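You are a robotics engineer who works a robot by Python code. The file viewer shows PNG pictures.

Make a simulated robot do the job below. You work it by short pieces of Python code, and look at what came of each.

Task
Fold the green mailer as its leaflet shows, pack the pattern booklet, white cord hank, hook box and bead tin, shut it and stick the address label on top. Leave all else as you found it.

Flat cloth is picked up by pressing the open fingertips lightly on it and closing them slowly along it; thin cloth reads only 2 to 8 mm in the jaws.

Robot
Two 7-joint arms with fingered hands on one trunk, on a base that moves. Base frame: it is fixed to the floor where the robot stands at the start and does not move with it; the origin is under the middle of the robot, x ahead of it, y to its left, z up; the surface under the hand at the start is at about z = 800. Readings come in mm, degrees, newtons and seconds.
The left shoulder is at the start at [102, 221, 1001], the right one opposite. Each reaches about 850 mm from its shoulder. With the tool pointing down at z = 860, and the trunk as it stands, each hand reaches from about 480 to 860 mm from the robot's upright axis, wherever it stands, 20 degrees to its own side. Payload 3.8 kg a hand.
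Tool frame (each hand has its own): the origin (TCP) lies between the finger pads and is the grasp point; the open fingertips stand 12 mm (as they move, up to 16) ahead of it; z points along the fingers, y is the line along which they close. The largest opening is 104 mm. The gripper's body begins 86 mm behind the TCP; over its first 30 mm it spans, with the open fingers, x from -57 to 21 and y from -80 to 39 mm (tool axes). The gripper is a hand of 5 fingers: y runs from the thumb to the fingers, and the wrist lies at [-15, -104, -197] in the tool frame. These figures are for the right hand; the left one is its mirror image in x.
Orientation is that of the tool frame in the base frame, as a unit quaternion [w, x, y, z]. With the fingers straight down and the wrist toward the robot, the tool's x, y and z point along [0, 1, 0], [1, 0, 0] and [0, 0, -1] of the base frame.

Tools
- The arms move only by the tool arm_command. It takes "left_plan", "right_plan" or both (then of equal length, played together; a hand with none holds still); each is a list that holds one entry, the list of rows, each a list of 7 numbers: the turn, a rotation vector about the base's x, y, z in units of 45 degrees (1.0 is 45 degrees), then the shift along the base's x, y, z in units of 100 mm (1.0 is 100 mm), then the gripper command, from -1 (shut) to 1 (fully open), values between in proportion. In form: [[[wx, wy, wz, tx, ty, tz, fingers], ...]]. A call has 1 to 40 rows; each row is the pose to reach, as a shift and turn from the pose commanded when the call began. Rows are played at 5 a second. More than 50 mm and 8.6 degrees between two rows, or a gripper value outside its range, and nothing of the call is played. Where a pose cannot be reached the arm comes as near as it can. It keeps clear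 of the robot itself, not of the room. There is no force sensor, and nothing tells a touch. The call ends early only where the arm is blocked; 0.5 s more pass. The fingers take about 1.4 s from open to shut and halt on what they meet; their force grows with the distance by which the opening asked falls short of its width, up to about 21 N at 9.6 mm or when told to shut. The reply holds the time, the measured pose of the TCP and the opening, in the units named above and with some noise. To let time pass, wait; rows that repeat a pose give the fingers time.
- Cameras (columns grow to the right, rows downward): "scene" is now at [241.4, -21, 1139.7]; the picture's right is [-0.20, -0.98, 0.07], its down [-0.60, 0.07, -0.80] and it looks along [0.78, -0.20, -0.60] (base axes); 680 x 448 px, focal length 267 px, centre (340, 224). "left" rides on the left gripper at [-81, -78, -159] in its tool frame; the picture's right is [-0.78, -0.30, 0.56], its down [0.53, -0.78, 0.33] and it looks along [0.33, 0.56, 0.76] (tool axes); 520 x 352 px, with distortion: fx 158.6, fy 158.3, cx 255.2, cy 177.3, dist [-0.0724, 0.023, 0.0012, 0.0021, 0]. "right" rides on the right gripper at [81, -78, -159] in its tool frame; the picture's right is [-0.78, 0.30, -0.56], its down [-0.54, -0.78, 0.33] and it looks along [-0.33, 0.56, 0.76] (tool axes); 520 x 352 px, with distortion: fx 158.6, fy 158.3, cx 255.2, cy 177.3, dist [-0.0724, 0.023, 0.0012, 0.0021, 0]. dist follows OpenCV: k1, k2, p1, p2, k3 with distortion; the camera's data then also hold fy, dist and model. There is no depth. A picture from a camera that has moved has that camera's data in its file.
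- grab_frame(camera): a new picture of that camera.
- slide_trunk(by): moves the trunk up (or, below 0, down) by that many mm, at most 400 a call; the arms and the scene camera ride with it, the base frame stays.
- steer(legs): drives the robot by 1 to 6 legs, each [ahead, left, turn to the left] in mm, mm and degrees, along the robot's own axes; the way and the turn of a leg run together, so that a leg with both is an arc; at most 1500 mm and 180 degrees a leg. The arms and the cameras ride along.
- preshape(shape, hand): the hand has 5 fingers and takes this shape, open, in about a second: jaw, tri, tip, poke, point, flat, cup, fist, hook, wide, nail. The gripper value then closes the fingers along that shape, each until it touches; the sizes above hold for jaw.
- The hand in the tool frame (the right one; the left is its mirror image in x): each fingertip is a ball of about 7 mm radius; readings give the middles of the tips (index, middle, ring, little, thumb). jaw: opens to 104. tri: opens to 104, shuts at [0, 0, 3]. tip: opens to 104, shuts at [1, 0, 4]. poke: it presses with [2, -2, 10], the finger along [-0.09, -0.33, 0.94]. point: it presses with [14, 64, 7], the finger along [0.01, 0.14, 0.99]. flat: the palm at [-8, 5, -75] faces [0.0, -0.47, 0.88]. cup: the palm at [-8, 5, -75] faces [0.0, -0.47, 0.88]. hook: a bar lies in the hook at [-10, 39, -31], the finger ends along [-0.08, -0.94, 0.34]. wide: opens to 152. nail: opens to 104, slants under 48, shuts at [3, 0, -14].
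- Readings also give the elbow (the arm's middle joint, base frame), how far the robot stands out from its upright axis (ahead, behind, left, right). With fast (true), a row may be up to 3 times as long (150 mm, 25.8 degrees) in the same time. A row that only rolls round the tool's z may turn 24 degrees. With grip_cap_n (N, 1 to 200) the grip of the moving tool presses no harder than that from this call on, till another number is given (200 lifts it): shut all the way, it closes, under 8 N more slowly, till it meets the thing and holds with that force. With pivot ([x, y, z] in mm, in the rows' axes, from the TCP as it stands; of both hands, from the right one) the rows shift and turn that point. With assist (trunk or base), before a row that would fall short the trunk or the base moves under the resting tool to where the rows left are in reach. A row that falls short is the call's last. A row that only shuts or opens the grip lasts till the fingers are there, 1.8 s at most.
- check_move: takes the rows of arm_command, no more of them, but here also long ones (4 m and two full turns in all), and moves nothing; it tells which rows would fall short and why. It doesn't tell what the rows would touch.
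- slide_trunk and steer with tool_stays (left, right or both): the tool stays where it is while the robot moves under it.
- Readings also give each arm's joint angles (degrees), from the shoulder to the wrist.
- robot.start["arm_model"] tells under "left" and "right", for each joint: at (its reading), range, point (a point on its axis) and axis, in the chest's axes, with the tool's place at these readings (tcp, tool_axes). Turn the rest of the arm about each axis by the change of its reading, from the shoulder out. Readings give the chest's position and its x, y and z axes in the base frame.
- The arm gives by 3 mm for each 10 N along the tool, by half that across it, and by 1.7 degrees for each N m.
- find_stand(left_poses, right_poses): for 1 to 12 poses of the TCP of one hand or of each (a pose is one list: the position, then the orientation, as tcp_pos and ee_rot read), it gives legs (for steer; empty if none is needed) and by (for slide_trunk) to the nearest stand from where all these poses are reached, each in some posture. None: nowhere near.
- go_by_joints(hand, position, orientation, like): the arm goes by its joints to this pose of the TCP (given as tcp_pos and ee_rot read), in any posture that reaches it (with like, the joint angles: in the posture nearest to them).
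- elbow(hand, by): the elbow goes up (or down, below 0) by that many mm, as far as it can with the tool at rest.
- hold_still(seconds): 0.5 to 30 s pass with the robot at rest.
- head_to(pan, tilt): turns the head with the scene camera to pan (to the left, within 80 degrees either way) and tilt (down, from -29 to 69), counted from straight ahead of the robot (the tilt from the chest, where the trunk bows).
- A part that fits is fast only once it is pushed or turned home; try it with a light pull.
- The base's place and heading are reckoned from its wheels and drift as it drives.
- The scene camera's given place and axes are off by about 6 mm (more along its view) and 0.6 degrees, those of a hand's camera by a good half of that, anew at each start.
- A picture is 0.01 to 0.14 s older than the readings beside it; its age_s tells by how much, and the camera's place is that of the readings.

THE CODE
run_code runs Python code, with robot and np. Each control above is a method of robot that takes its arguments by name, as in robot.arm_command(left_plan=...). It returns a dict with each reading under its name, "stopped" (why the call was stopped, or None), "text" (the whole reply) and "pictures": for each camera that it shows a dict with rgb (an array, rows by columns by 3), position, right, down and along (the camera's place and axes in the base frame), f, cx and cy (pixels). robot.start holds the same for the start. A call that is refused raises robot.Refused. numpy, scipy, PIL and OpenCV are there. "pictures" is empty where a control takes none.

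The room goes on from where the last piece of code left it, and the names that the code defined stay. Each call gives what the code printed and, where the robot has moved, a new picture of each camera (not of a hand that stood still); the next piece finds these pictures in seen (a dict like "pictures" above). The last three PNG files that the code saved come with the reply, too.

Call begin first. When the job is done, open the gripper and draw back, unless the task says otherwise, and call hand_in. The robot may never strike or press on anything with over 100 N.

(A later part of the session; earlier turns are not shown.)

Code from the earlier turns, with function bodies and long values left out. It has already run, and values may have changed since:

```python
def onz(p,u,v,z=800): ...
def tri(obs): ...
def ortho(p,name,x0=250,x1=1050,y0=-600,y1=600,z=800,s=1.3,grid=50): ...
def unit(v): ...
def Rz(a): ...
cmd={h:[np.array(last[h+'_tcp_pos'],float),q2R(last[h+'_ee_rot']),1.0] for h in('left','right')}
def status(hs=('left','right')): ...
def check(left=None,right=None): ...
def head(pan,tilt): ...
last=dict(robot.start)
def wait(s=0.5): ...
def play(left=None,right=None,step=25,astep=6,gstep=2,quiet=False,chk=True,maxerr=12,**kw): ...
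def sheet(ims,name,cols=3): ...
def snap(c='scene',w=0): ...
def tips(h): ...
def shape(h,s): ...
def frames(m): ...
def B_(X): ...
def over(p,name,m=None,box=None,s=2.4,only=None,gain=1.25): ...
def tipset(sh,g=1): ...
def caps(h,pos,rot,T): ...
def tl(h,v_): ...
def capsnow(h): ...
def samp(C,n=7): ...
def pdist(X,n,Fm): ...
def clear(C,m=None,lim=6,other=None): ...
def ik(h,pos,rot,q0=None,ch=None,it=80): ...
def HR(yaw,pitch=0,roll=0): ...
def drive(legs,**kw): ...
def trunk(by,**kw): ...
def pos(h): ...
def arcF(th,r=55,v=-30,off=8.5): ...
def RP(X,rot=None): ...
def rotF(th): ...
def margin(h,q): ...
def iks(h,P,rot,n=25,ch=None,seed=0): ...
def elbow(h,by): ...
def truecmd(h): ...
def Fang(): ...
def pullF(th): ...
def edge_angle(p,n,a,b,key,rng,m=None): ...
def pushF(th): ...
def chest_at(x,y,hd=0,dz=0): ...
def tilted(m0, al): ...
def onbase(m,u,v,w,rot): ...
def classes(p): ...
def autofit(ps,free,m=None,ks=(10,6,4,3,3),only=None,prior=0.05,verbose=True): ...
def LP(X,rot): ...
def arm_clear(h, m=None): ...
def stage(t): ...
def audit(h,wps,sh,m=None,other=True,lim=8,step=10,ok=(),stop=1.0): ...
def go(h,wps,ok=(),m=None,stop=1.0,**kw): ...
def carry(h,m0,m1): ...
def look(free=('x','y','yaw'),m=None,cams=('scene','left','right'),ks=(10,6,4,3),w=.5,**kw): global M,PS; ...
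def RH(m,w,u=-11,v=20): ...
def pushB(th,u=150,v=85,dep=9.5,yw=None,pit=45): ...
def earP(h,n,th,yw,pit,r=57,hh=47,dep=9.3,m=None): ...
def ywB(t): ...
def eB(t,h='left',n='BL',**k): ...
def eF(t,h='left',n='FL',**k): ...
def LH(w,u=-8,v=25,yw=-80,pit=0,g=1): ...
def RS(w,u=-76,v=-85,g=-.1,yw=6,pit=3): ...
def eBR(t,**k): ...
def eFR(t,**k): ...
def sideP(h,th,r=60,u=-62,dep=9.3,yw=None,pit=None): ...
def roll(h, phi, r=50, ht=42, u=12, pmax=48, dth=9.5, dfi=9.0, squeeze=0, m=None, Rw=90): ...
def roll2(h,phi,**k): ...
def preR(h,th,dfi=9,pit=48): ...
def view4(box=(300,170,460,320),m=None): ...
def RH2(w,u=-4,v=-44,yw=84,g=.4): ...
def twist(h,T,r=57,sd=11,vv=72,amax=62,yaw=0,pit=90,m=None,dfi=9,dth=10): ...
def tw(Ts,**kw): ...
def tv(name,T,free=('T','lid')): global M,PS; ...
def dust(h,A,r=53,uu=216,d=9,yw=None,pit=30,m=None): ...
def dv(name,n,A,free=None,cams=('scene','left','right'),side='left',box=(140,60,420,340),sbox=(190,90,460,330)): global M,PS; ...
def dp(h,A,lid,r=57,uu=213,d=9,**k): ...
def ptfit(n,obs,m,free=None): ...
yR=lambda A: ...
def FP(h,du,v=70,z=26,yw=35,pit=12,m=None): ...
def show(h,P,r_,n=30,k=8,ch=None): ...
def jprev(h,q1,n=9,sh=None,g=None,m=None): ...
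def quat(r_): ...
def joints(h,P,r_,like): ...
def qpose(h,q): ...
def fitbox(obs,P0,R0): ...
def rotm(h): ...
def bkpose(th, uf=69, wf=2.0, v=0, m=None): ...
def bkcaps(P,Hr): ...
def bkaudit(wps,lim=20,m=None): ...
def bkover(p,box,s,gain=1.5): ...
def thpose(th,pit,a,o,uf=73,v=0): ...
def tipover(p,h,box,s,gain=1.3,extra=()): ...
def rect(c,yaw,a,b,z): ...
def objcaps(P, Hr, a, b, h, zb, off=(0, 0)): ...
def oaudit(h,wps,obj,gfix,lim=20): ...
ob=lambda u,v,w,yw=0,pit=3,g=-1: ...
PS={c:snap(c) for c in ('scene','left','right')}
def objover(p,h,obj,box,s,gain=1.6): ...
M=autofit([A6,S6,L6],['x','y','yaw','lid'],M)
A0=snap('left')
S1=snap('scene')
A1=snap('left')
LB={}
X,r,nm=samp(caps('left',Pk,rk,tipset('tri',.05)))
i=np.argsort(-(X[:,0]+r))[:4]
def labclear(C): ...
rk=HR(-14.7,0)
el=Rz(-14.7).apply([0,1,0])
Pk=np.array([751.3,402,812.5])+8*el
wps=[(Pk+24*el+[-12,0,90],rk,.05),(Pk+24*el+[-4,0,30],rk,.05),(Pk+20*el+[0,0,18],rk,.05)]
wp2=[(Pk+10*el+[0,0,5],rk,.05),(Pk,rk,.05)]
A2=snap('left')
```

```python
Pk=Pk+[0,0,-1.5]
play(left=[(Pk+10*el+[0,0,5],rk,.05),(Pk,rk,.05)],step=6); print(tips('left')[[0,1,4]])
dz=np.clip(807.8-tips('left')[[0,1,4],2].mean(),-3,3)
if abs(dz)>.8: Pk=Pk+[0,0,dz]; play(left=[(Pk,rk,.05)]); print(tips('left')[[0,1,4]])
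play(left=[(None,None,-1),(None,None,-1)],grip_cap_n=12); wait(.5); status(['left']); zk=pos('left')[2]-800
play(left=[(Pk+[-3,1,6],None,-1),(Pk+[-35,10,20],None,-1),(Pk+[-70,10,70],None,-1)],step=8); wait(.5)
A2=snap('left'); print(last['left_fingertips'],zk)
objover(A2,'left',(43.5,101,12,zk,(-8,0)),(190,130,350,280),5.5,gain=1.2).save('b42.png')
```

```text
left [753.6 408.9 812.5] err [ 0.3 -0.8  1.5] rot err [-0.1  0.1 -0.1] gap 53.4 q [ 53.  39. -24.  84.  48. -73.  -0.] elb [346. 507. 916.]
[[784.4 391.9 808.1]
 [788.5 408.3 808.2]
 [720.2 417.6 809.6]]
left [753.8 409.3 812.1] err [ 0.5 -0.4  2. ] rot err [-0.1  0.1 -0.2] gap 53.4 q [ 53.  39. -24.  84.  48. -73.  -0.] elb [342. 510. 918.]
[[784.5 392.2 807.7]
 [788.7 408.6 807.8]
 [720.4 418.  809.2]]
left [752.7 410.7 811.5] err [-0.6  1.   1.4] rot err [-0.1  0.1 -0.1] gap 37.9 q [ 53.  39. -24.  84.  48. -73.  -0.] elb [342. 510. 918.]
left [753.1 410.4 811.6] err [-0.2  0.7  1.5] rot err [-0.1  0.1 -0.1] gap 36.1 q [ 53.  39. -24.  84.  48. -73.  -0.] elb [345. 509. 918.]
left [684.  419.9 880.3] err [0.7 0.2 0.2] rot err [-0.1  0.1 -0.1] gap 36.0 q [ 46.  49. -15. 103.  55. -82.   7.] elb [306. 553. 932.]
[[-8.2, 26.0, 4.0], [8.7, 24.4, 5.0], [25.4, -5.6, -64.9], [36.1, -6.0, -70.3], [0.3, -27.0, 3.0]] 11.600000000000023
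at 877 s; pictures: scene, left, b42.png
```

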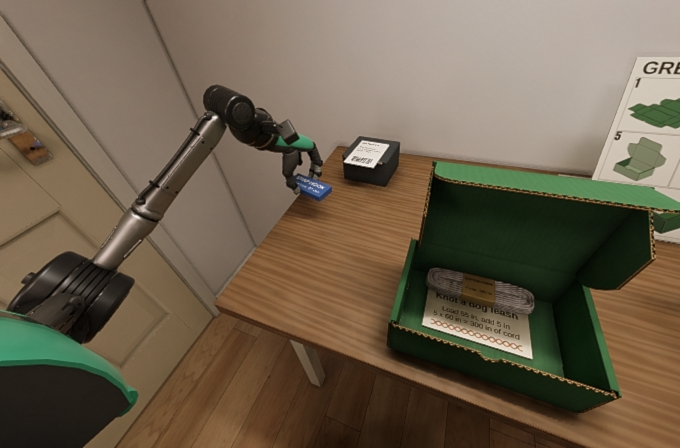

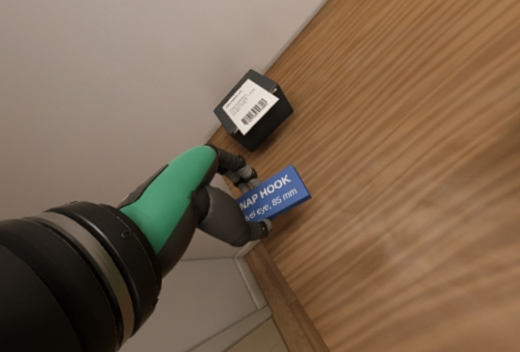

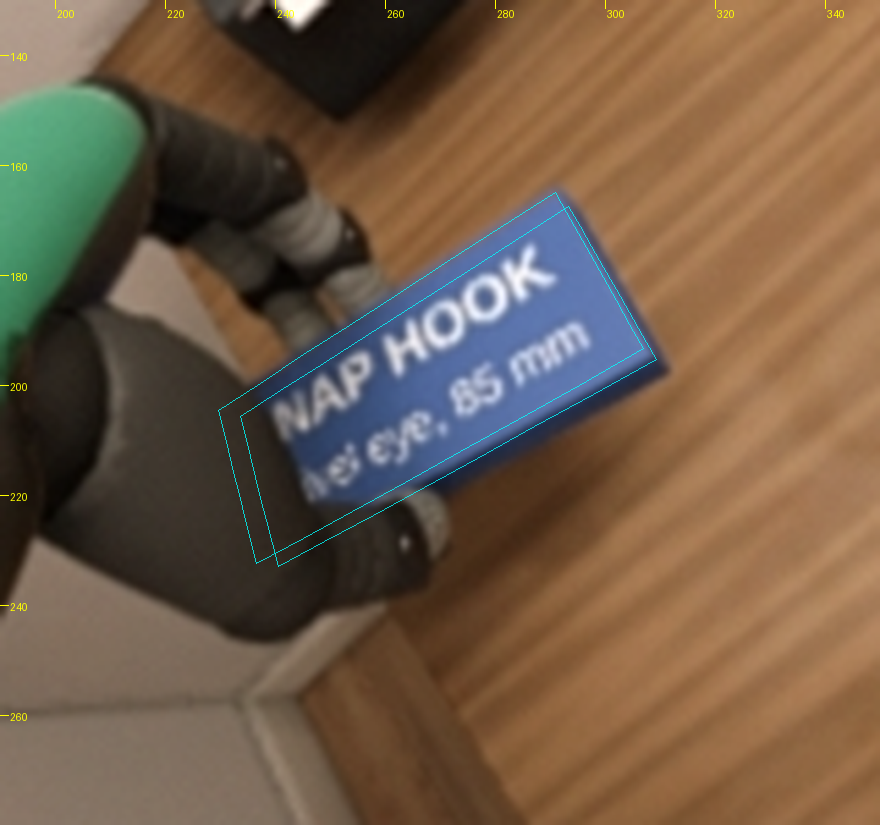

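```python
play(left=[(np.array([670,420,915.]),None,-1)])
drive([[-150,-75,0]]); cmd['left'][2]=-1
head(0,32); look(('x','y','yaw','lid'))
objk=(43.5,101,12,zk,(-8,0))
wps=[(np.array([470,300,910.]),HR(-20,0),-1),ob(-72,160,108,-20,0),ob(-72,50,108,-14,0),ob(-55,-20,108,-4,0),ob(-28,-28,100,0,0),ob(-14,-28,70,0,0)]
oaudit('left',wps+[ob(-12,-28,18,0,0)],objk,-.27); _=check(left=wps+[ob(-12,-28,18,0,0)])
print(clear(caps('left',*ob(-12,-28,18,0,0)[:2],tipset('tri',-.05)),M,20))
```

```text
left [671.  418.9 912.7] err [ 1.  -1.1 -2.3] rot err [ 0.1  0.1 -0.1] gap 36.1 q [ 49.  51. -14. 106.  57. -87.   9.] elb [305. 558. 940.]
None [] [-47.1, 37.9, 0.2]
fit {'x': 519.9, 'y': 48.3, 'yaw': 1.1, 'lid': 4.0} n 128 rms 0.8
49 {'L': (('middle2', 17.5), 20), 'L1': (('middle2', 17.4), 21), 'F': (('thumb1', 11.7), 47), 'FL': (('obj', 18.0), 25), 'L2': (('middle2', 17.4), 21), 'DL': (('middle1', 19.3), 21), 'base': (('middle2', 5.4), 48), 'table': (('middle2', 7.7), 48)}
every row is in reach
left fingertips at the last pose, as now bent (base frame): [[534.0, 12.0, 816.0], [534.0, 28.0, 816.0], [503.0, 45.0, 885.0], [502.0, 57.0, 891.0], [482.0, 19.0, 817.0]]
{'base': ('middle2', 5.4), 'F': ('thumb1', 9.6), 'table': ('middle2', 7.7)}
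at 882 s; pictures: scene, right, left
```

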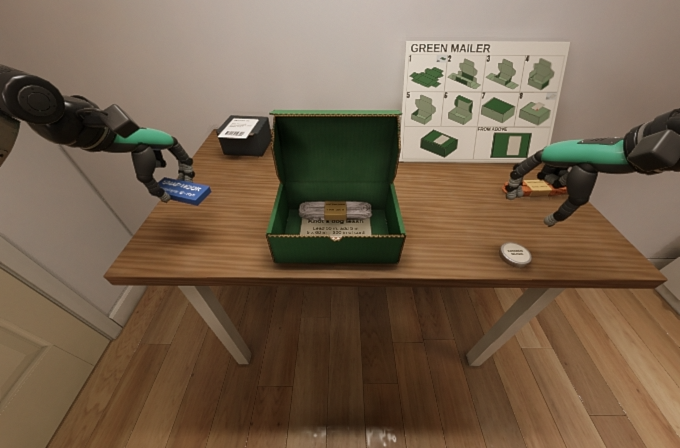

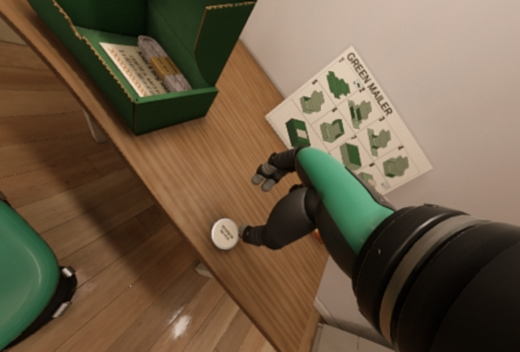

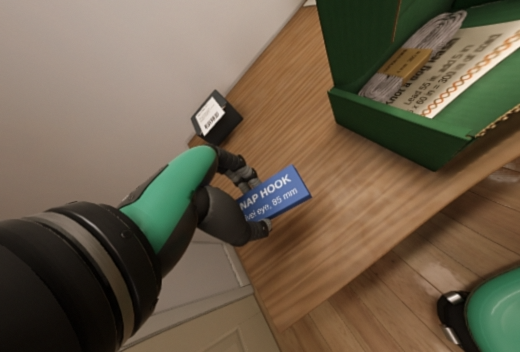

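```python
wps[-2:]=[ob(-28,-24,100,0,0),ob(-12,-24,70,0,0)]
play(left=wps,step=18); play(left=[ob(-11,-24,30,0,0)],step=10)
wait(.5); L6=snap('left'); S6=snap('scene'); M=autofit([L6,S6],['x','y','yaw'],M)
sheet([objover(L6,'left',objk,(170,100,410,300),3.8,gain=1.8),ortho(L6,None,420,620,-80,180,827,3.5,grid=20)],'b43.png',2)
```

```text
left [507.9  23.8 873.6] err [-0.5 -0.3  2.1] rot err [-0.2 -0.2  0. ] gap 36.1 q [  68.   13.  -54.  102.   22. -102.   57.] elb [278. 304. 926.]
left [509.8  21.3 832.8] err [ 0.4 -2.8  1.3] rot err [-0.2 -0.2  0. ] gap 36.4 q [ 64.  14. -56. 101.  20. -97.  58.] elb [263. 306. 914.]
fit {'x': 522.6, 'y': 47.0, 'yaw': 1.5} n 149 rms 0.94
at 890 s; pictures: scene, left, b43.png
```

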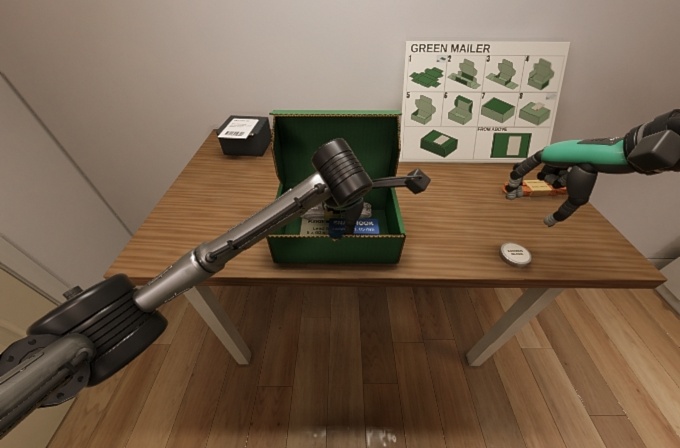

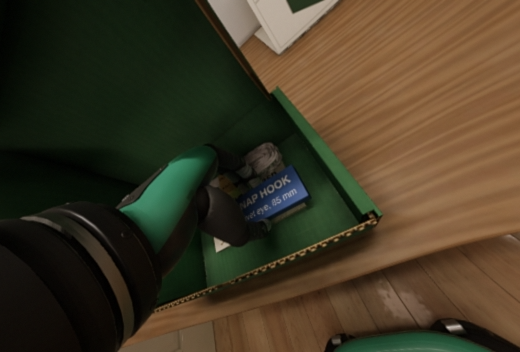

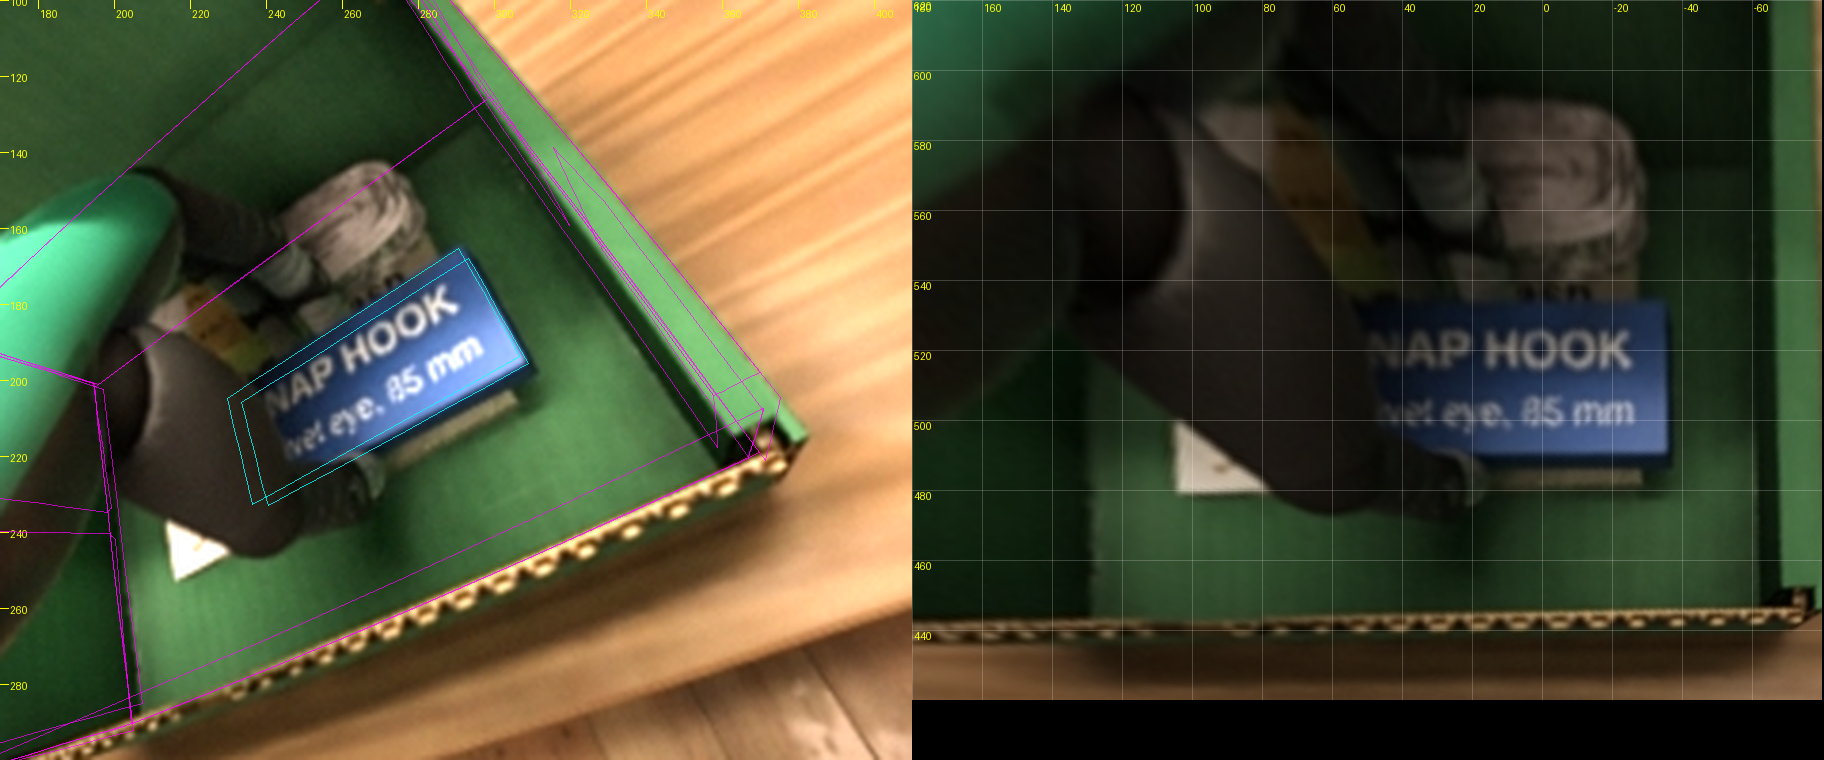

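```python
M.update(x=519,y=48,yaw=1.2)
play(left=[ob(-11,-23,16.5,0,0)],step=6)
play(left=[ob(-11,-23,16.5,0,0,-.02),ob(-11,-23,16.5,0,0,-.02)])
go('left',[ob(-11,-23,70,0,0,-.02),ob(-28,-22,100,0,0,-.3),ob(-55,-20,108,-4,0,-.3),ob(-72,50,108,-14,0,-.3),ob(-72,160,108,-20,0,-.3),(np.array([470,330,930.]),HR(-40,5),-.3)],ok=('base','table'))
go('right',[(np.array([480,-330,900.]),HR(20,0),.3)])
wait(.5); A2=snap('right'); S6=snap('scene')
sheet([ortho(A2,None,420,520,-350,-250,813,7,grid=10),ortho(S6,None,420,520,-350,-250,813,7,grid=10),over(S6,None,0,box=(260,170,410,270),s=5,gain=2)],'b44.png',3)
```

```text
left [509.1  22.7 828.5] err [ 0.6 -2.1 10.5] rot err [-0.2 -1.5 -0.2] gap 36.6 q [ 64.  15. -58. 102.  19. -95.  60.] elb [262. 312. 910.]
left [506.8  23.2 826.5] err [-1.7 -1.6  8.5] rot err [-0.2 -1.5 -0.1] gap 51.9 q [ 64.  15. -58. 102.  19. -95.  60.] elb [259. 313. 911.]
audit left 45 {}
left [470.3 328.6 930.6] err [ 0.3 -1.4  0.6] rot err [-0.2  0.1 -0.2] gap 37.6 q [ 39.  62.  -6. 112.  83. -78. -14.] elb [113. 517. 967.]
audit right 7 {}
right [ 479.3 -329.9  899.4] err [-0.7  0.1 -0.6] rot err [ 0.  -0.  -0.2] gap 66.5 q [ 37.  83. -18. 109.  85. -61.   2.] elb [  71. -472. 1052.]
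at 899 s; pictures: scene, right, left
```

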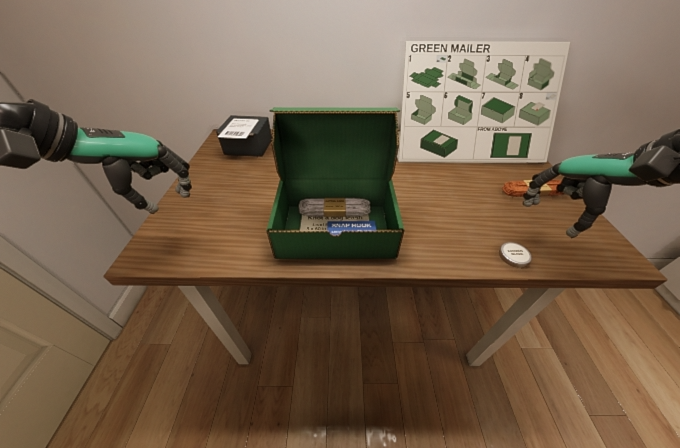

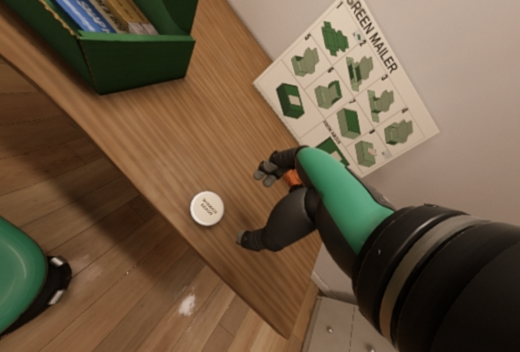

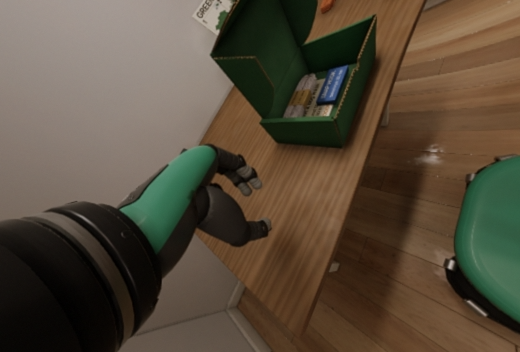

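```python
look(('x','y','yaw','lid'),m=dict(M,x=533),ks=(14,10,6,4,3))
sheet([over(PS['scene'],None,M,box=(255,95,420,275),s=4.5,gain=2),over(PS['left'],None,M,box=(200,0,400,170),s=4.5,gain=1.7)],'b45.png',2)
sheet([ortho(A2,None,420,520,-350,-250,813,6,grid=10),ortho(S6,None,420,520,-350,-250,813,6,grid=10),ortho(PS['left'],None,440,640,-80,180,818,3,grid=20)],'b46.png',3)
```

```text
fit {'x': 527.4, 'y': 49.5, 'yaw': 1.5, 'lid': 2.7} n 181 rms 1.02
at 899 s; pictures: scene, b45.png
```

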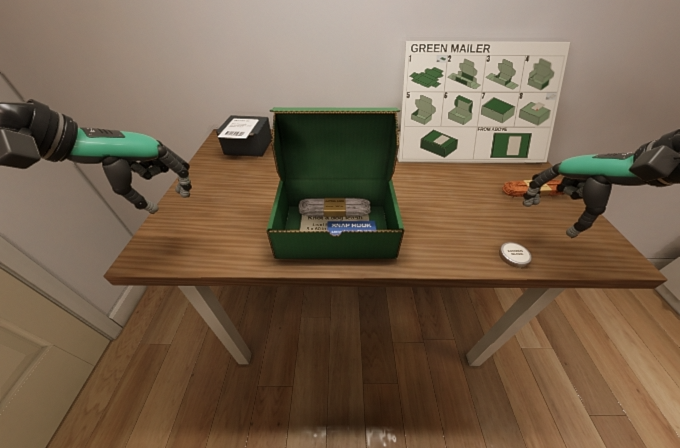

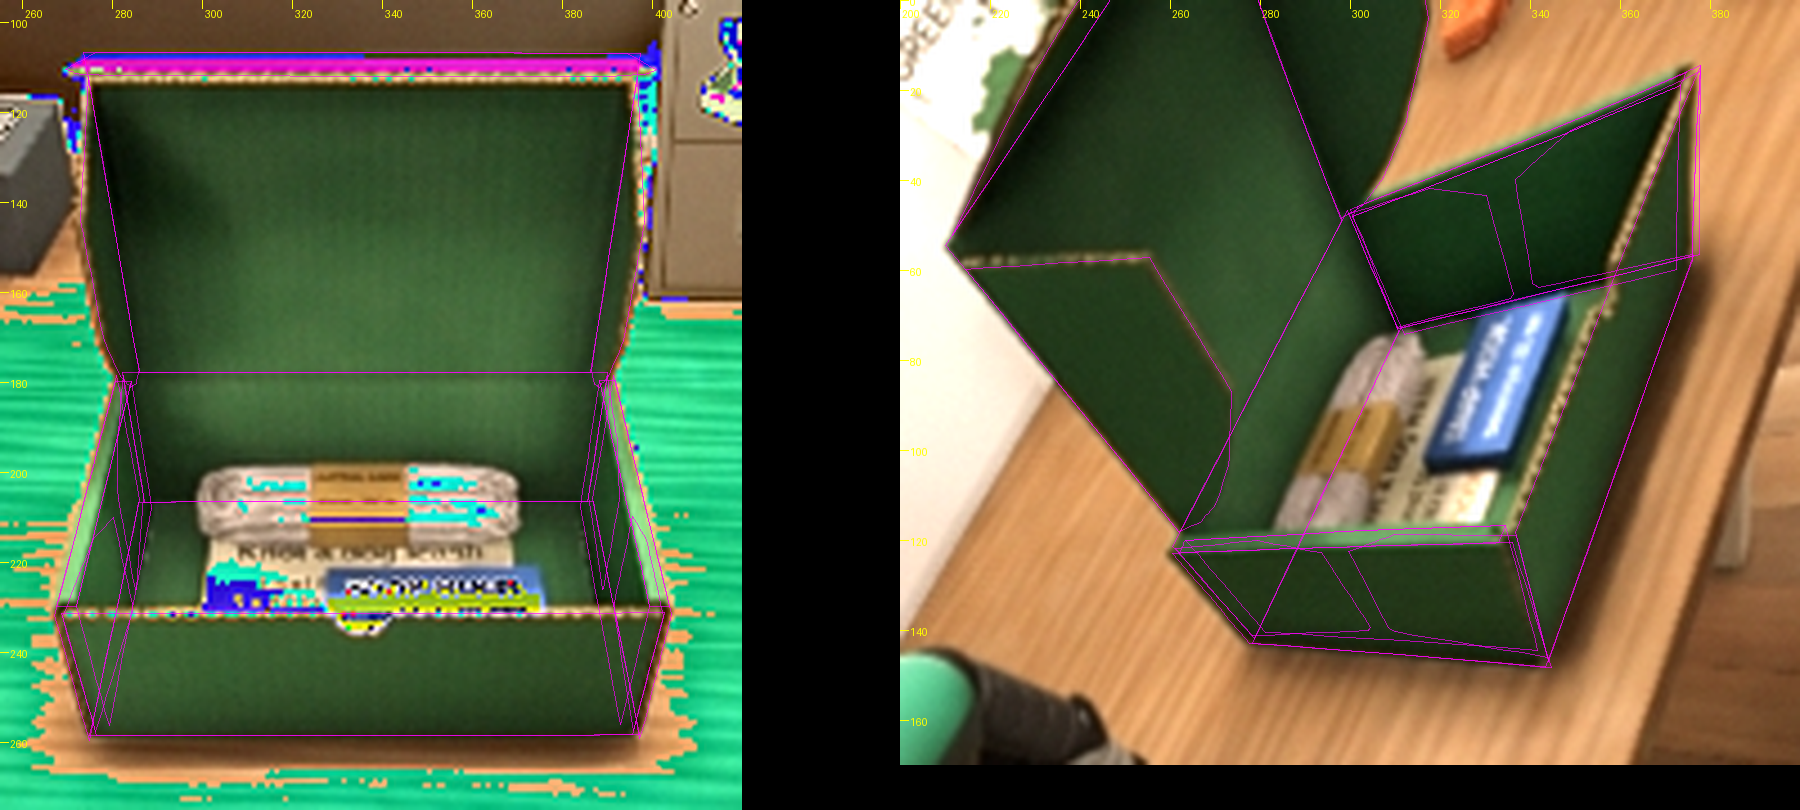

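View /workdir/runs/start0/b46.png

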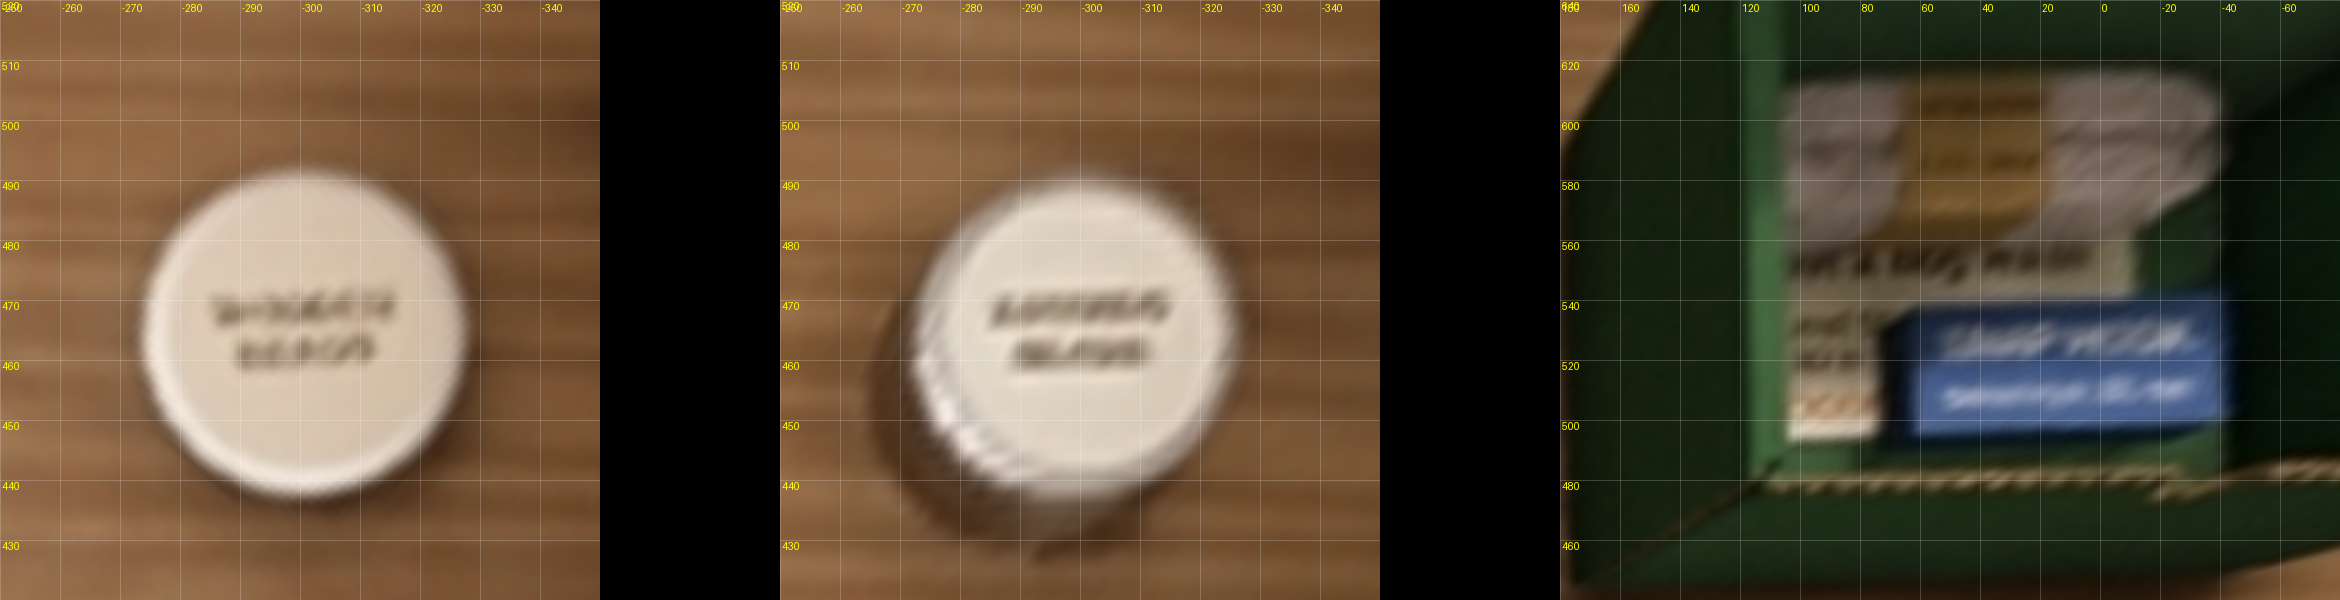

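```python
def caps2(h,P,r_,sh,g):
    T=tipset(sh,g); C=caps(h,P,r_,T)
    for i in (0,1): C.append(('dist',P+r_.apply(tl(h,T[i])),P+r_.apply(tl(h,T[i]+[0,15,-15])),8))
    return C
def itemclear(C):
    X,r,nm=samp(C); A_,t_=frames(M)['base']; q=(X-t_)@A_; out={}
    for n,lo,hi in (('hank',[33,-78,5],[75,82,28]),('hook',[-33,-90,5],[15,14,18])):
        d=np.linalg.norm(q-np.clip(q,lo,hi),axis=1)-r; out[n]=(str(nm[d.argmin()]),round(float(d.min()),1))
    return out
res=[]
for yw in (20,35,45,55,65,75):
  for u in (-28,-22,-16,-10):
    for v in (44,50,56,62):
        P,r_,_=ob(u,v,17.5,yw,0); C=caps2('right',P,r_,'tri',.17)
        c={**{k:x for k,x in clear(C,M,30).items() if k not in('base','table')},**itemclear(C)}; k=min(c,key=lambda k:c[k][1]); res.append((c[k][1],yw,u,v,k,c[k][0]))
for r in sorted(res,reverse=True)[:10]: print(r)
```

```text
(7.3, 55, -28, 44, 'F', 'thumb1')
(3.3, 45, -22, 50, 'hank', 'dist')
(3.3, 45, -22, 44, 'hank', 'dist')
(3.0, 55, -22, 50, 'BL', 'dist')
(2.5, 65, -28, 44, 'hook', 'thumb2')
(2.2, 55, -22, 44, 'hook', 'thumb2')
(2.0, 55, -28, 50, 'FL', 'dist')
(1.9, 45, -28, 50, 'F', 'thumb1')
(1.9, 45, -28, 44, 'F', 'thumb1')
(1.1, 45, -28, 56, 'BL', 'dist')
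at 899 s; pictures: none, as the robot has not moved
```

```python
res=[]
for yw in (48,52,56,60):
  for u in (-30,-27,-24):
    for v in (44,46,48,50):
        P,r_,_=ob(u,v,19.5,yw,0); C=caps2('right',P,r_,'tri',.15)
        c={**{k:x for k,x in clear(C,M,30).items() if k not in('base','table')},**itemclear(C)}; k=min(c,key=lambda k:c[k][1]); res.append((c[k][1],yw,u,v,k,c[k][0]))
for r in sorted(res,reverse=True)[:6]: print(r)
rt=HR(35,0); Pt=np.array([465,-300.3,812.])
go('right',[(Pt+[0,0,60],rt,.35),(Pt+[0,0,20],rt,.35)]); wait(.5); A2=snap('right')
circ=[(Pt*[1,1,0]+[27*np.cos(a),27*np.sin(a),813],Pt*[1,1,0]+[27*np.cos(a+.4),27*np.sin(a+.4),813]) for a in np.arange(0,6.3,.4)]
tipover(A2,'right',(190,140,330,270),6,extra=circ).save('b47.png'); import time; time.sleep(.3)
```

```text
(7.5, 48, -24, 48, 'F', 'thumb1')
(7.5, 48, -24, 46, 'F', 'thumb1')
(7.5, 48, -24, 44, 'F', 'thumb1')
(7.1, 60, -30, 44, 'FL', 'dist')
(6.7, 52, -27, 46, 'F', 'thumb1')
(6.7, 52, -27, 44, 'F', 'thumb1')
audit right 9 {}
right [ 463.4 -299.7  831.5] err [-1.6  0.6 -0.5] rot err [-0.3 -0.1 -0. ] gap 69.5 q [ 30.  82. -21. 109.  90. -53. -16.] elb [  70. -474. 1038.]
at 901 s; pictures: scene, right, b47.png
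```

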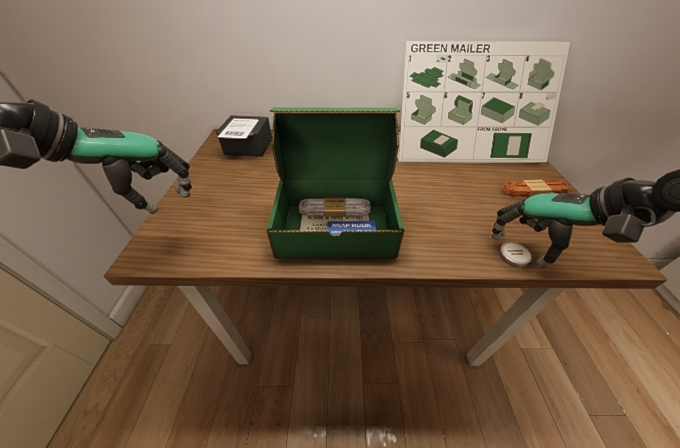

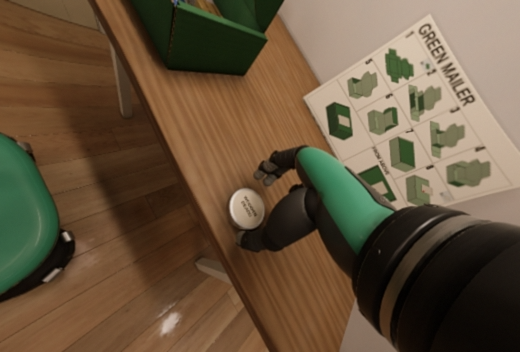

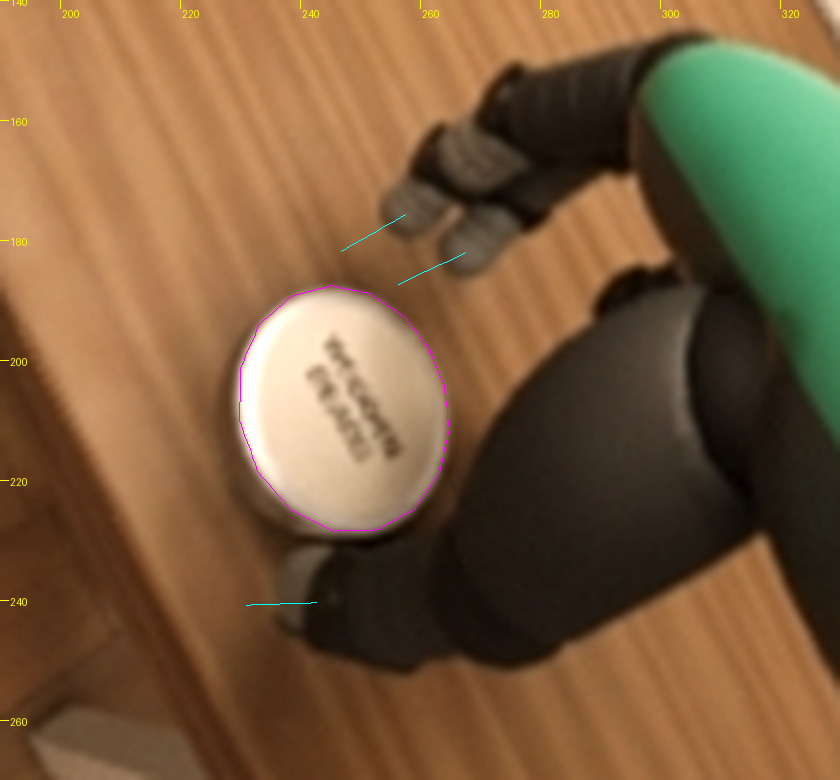

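```python
Pt=np.array([465.5,-300.5,812.3])
play(right=[(Pt,rt,.35)],step=6); print(tips('right')[[0,1,4]])
play(right=[(None,None,-1),(None,None,-1)],grip_cap_n=10); wait(.5); status(['right']); zt=pos('right')[2]-800
play(right=[(Pt+[0,0,8],None,-1),(Pt+[0,0,50],None,-1)],step=8); wait(.5)
A2=snap('right'); print(last['right_fingertips'],zt)
c=pos('right'); circ=[(c+[27*np.cos(a),27*np.sin(a),13-zt],c+[27*np.cos(a+.4),27*np.sin(a+.4),13-zt]) for a in np.arange(0,6.3,.4)]
tipover(A2,'right',(190,140,330,270),6,extra=circ).save('b47.png')
wps=[(np.array([455,-260,912.]),HR(38,0),-1),ob(-68,-150,110,42,0),ob(-68,-20,110,44,0),ob(-52,35,108,48,0),ob(-28,46,92,48,0),ob(-24,47,50,48,0),ob(-24,47,19,48,0)]
oaudit('right',wps,(40,40,13,zt),0); _=check(right=wps)
```

```text
right [ 465.7 -300.   812.2] err [ 0.2  0.5 -0.1] rot err [-0.1 -0.2 -0.2] gap 69.5 q [ 29.  80. -22. 108.  89. -52. -16.] elb [  73. -469. 1028.]
[[ 495.2 -268.7  808.9]
 [ 505.4 -282.8  807.7]
 [ 430.7 -325.7  809.2]]
right [ 465.4 -300.   812.4] err [-0.1  0.5  0.1] rot err [-0.2 -0.3 -0.2] gap 44.4 q [ 29.  80. -22. 108.  89. -52. -16.] elb [  72. -472. 1028.]
right [ 465.4 -300.   812.4] err [-0.1  0.5  0.1] rot err [-0.2 -0.3 -0.2] gap 44.4 q [ 29.  80. -22. 108.  89. -52. -16.] elb [  72. -472. 1028.]
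right [ 464.5 -300.1  863. ] err [-1.   0.4  0.7] rot err [-0.2 -0.2 -0.2] gap 44.6 q [ 33.  82. -19. 110.  92. -58. -14.] elb [  74. -472. 1044.]
[[8.7, 29.0, 3.9], [-9.4, 29.3, 3.4], [-25.8, -5.7, -65.7], [-36.3, -5.9, -71.4], [0.4, -32.3, 2.8]] 12.399999999999977
55 {'R': (('obj', 18.8), 23), 'R1': (('obj', 18.8), 23), 'F': (('thumb1', 8.2), 54), 'FR': (('obj', 19.2), 24), 'R2': (('obj', 18.8), 25), 'DR': (('palm', 16.7), 29), 'DL': (('middle1', 14.4), 45), 'L1': (('index1', 13.7), 51), 'L2': (('index1', 13.5), 51), 'FL': (('index1', 12.8), 54), 'BL': (('index1', 12.4), 54), 'base': (('obj', 5.8), 54), 'table': (('obj', 8.1), 54)}
every row is in reach
right fingertips at the last pose, as now bent (base frame): [[513.0, 123.0, 816.0], [527.0, 112.0, 816.0], [518.0, 75.0, 885.0], [526.0, 68.0, 891.0], [480.0, 71.0, 817.0]]
at 907 s; pictures: scene, right, b47.png
```

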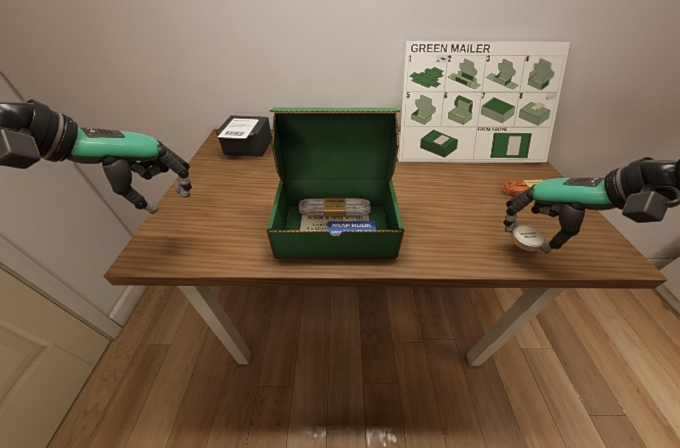

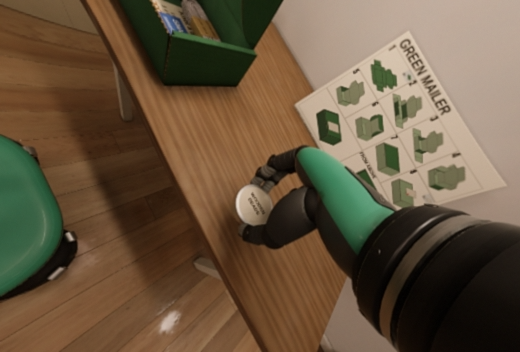

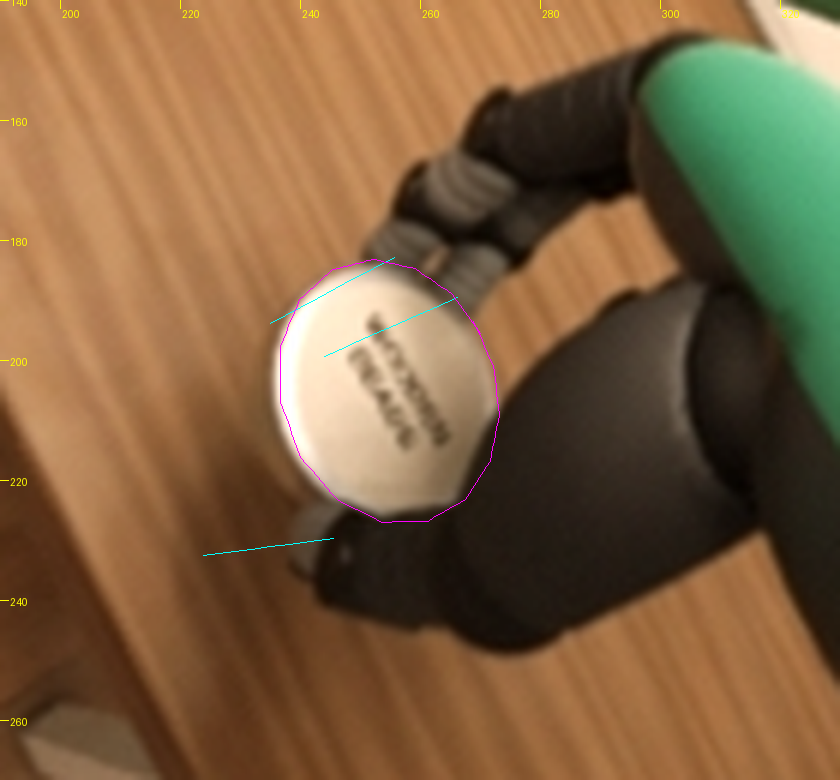

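```python
play(right=wps[:-1],step=18); play(right=[ob(-23,48,40,48,0)],step=8)
wait(.5); A2=snap('right')
sheet([over(A2,None,M,box=(130,110,350,300),s=4,gain=2.2),ortho(A2,None,440,640,-70,170,815,3.8,grid=20)],'b48.png',2); print(B_(pos('right'))); time.sleep(.3)
```

```text
right [499.   96.5 851.4] err [-3.2  0.6 -0.1] rot err [ 0.  -0.3  0.2] gap 44.1 q [ 70.  19. -56.  97.  51. -76.  12.] elb [ 276. -253.  938.]
right [501.2  95.5 840.7] err [-2.  -1.4 -0.8] rot err [ 0.1 -0.3  0. ] gap 44.1 q [ 68.  19. -56.  96.  50. -75.  11.] elb [ 274. -254.  934.]
[-25.2  46.8 840.5]
at 914 s; pictures: scene, right, b48.png
```

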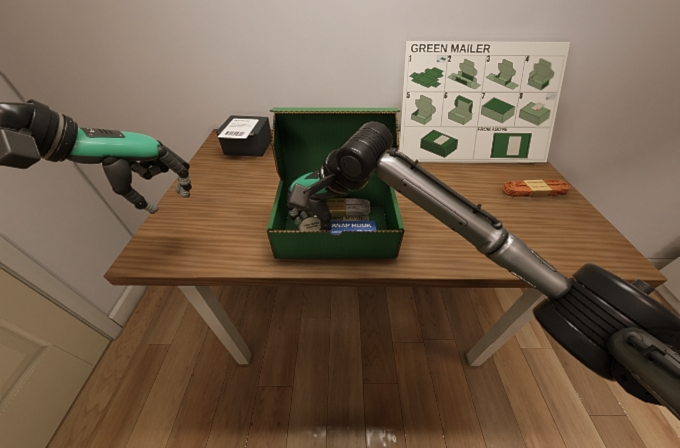

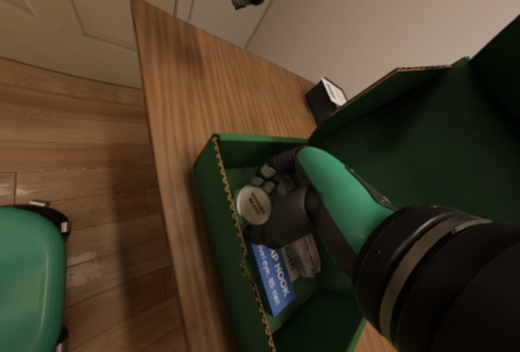

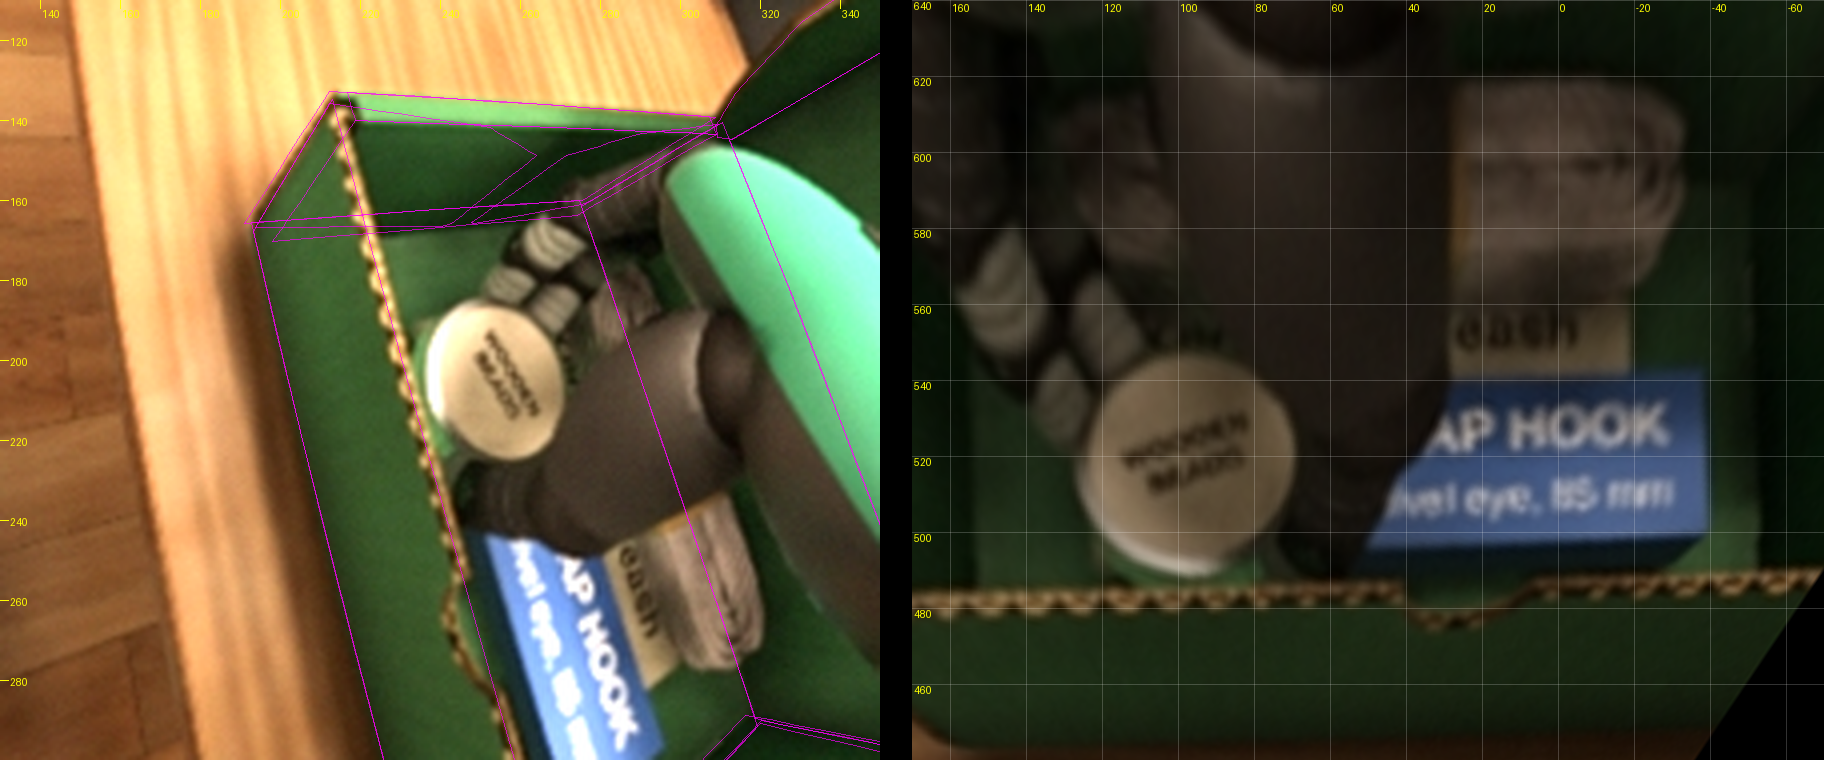

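```python
for w in (30,24,19.5):
    play(right=[ob(-21,49,w,48,0)],step=6); ez=pos('right')[2]-cmd['right'][0][2]
    if ez>2.5: print('touch at',w); break
play(right=[(None,None,.12),(None,None,.12)])
go('right',[ob(-23,48,50,48,0,.12),ob(-28,46,92,48,0,-.2),ob(-52,35,108,48,0,-.4)],ok=('base','table'))
wait(.5); A2=snap('right')
go('right',[ob(-68,-20,110,44,0,-.4),ob(-68,-150,112,42,0,-.4),(np.array([470,-230,950.]),HR(45,5),-.4)])
look(('x','y','yaw','lid'))
sheet([ortho(A2,None,440,640,-70,170,818,3.8,grid=20),over(PS['left'],None,M,box=(200,0,400,170),s=4.5,gain=1.7)],'b49.png',2); time.sleep(.3)
```

```text
right [504.5  98.4 830.1] err [-0.6  0.5 -1.4] rot err [ 0.1 -0.1  0.2] gap 44.1 q [ 68.  19. -56.  95.  50. -74.  11.] elb [ 268. -251.  927.]
right [504.4  99.  824.6] err [-0.7  1.1 -0.9] rot err [ 0.1 -0.1  0. ] gap 44.1 q [ 67.  19. -57.  95.  49. -73.  11.] elb [ 271. -254.  927.]
right [505.   99.  821.4] err [-0.1  1.1  0.4] rot err [ 0.1 -0.3  0. ] gap 45.0 q [ 67.  19. -57.  95.  49. -72.  10.] elb [ 269. -253.  927.]
right [504.8  98.9 821.1] err [-0.3  1.   0.1] rot err [ 0.2 -0.3  0.1] gap 59.3 q [ 67.  19. -57.  95.  49. -72.  10.] elb [ 269. -253.  927.]
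audit right 13 {}
right [474.5  83.4 906.7] err [-0.   0.3 -2.8] rot err [ 0.1 -0.3 -0.1] gap 32.2 q [ 73.  21. -52. 104.  55. -83.  16.] elb [ 282. -266.  952.]
audit right 34 {}
right [ 470.3 -229.4  948.4] err [ 0.3  0.6 -1.6] rot err [ 0.2 -0.1 -0.2] gap 30.6 q [ 50.  69. -18. 112.  91. -74. -14.] elb [ 121. -451. 1004.]
fit {'x': 529.8, 'y': 49.4, 'yaw': 1.6, 'lid': 3.5} n 198 rms 1.02
at 924 s; pictures: scene, right, b49.png
```

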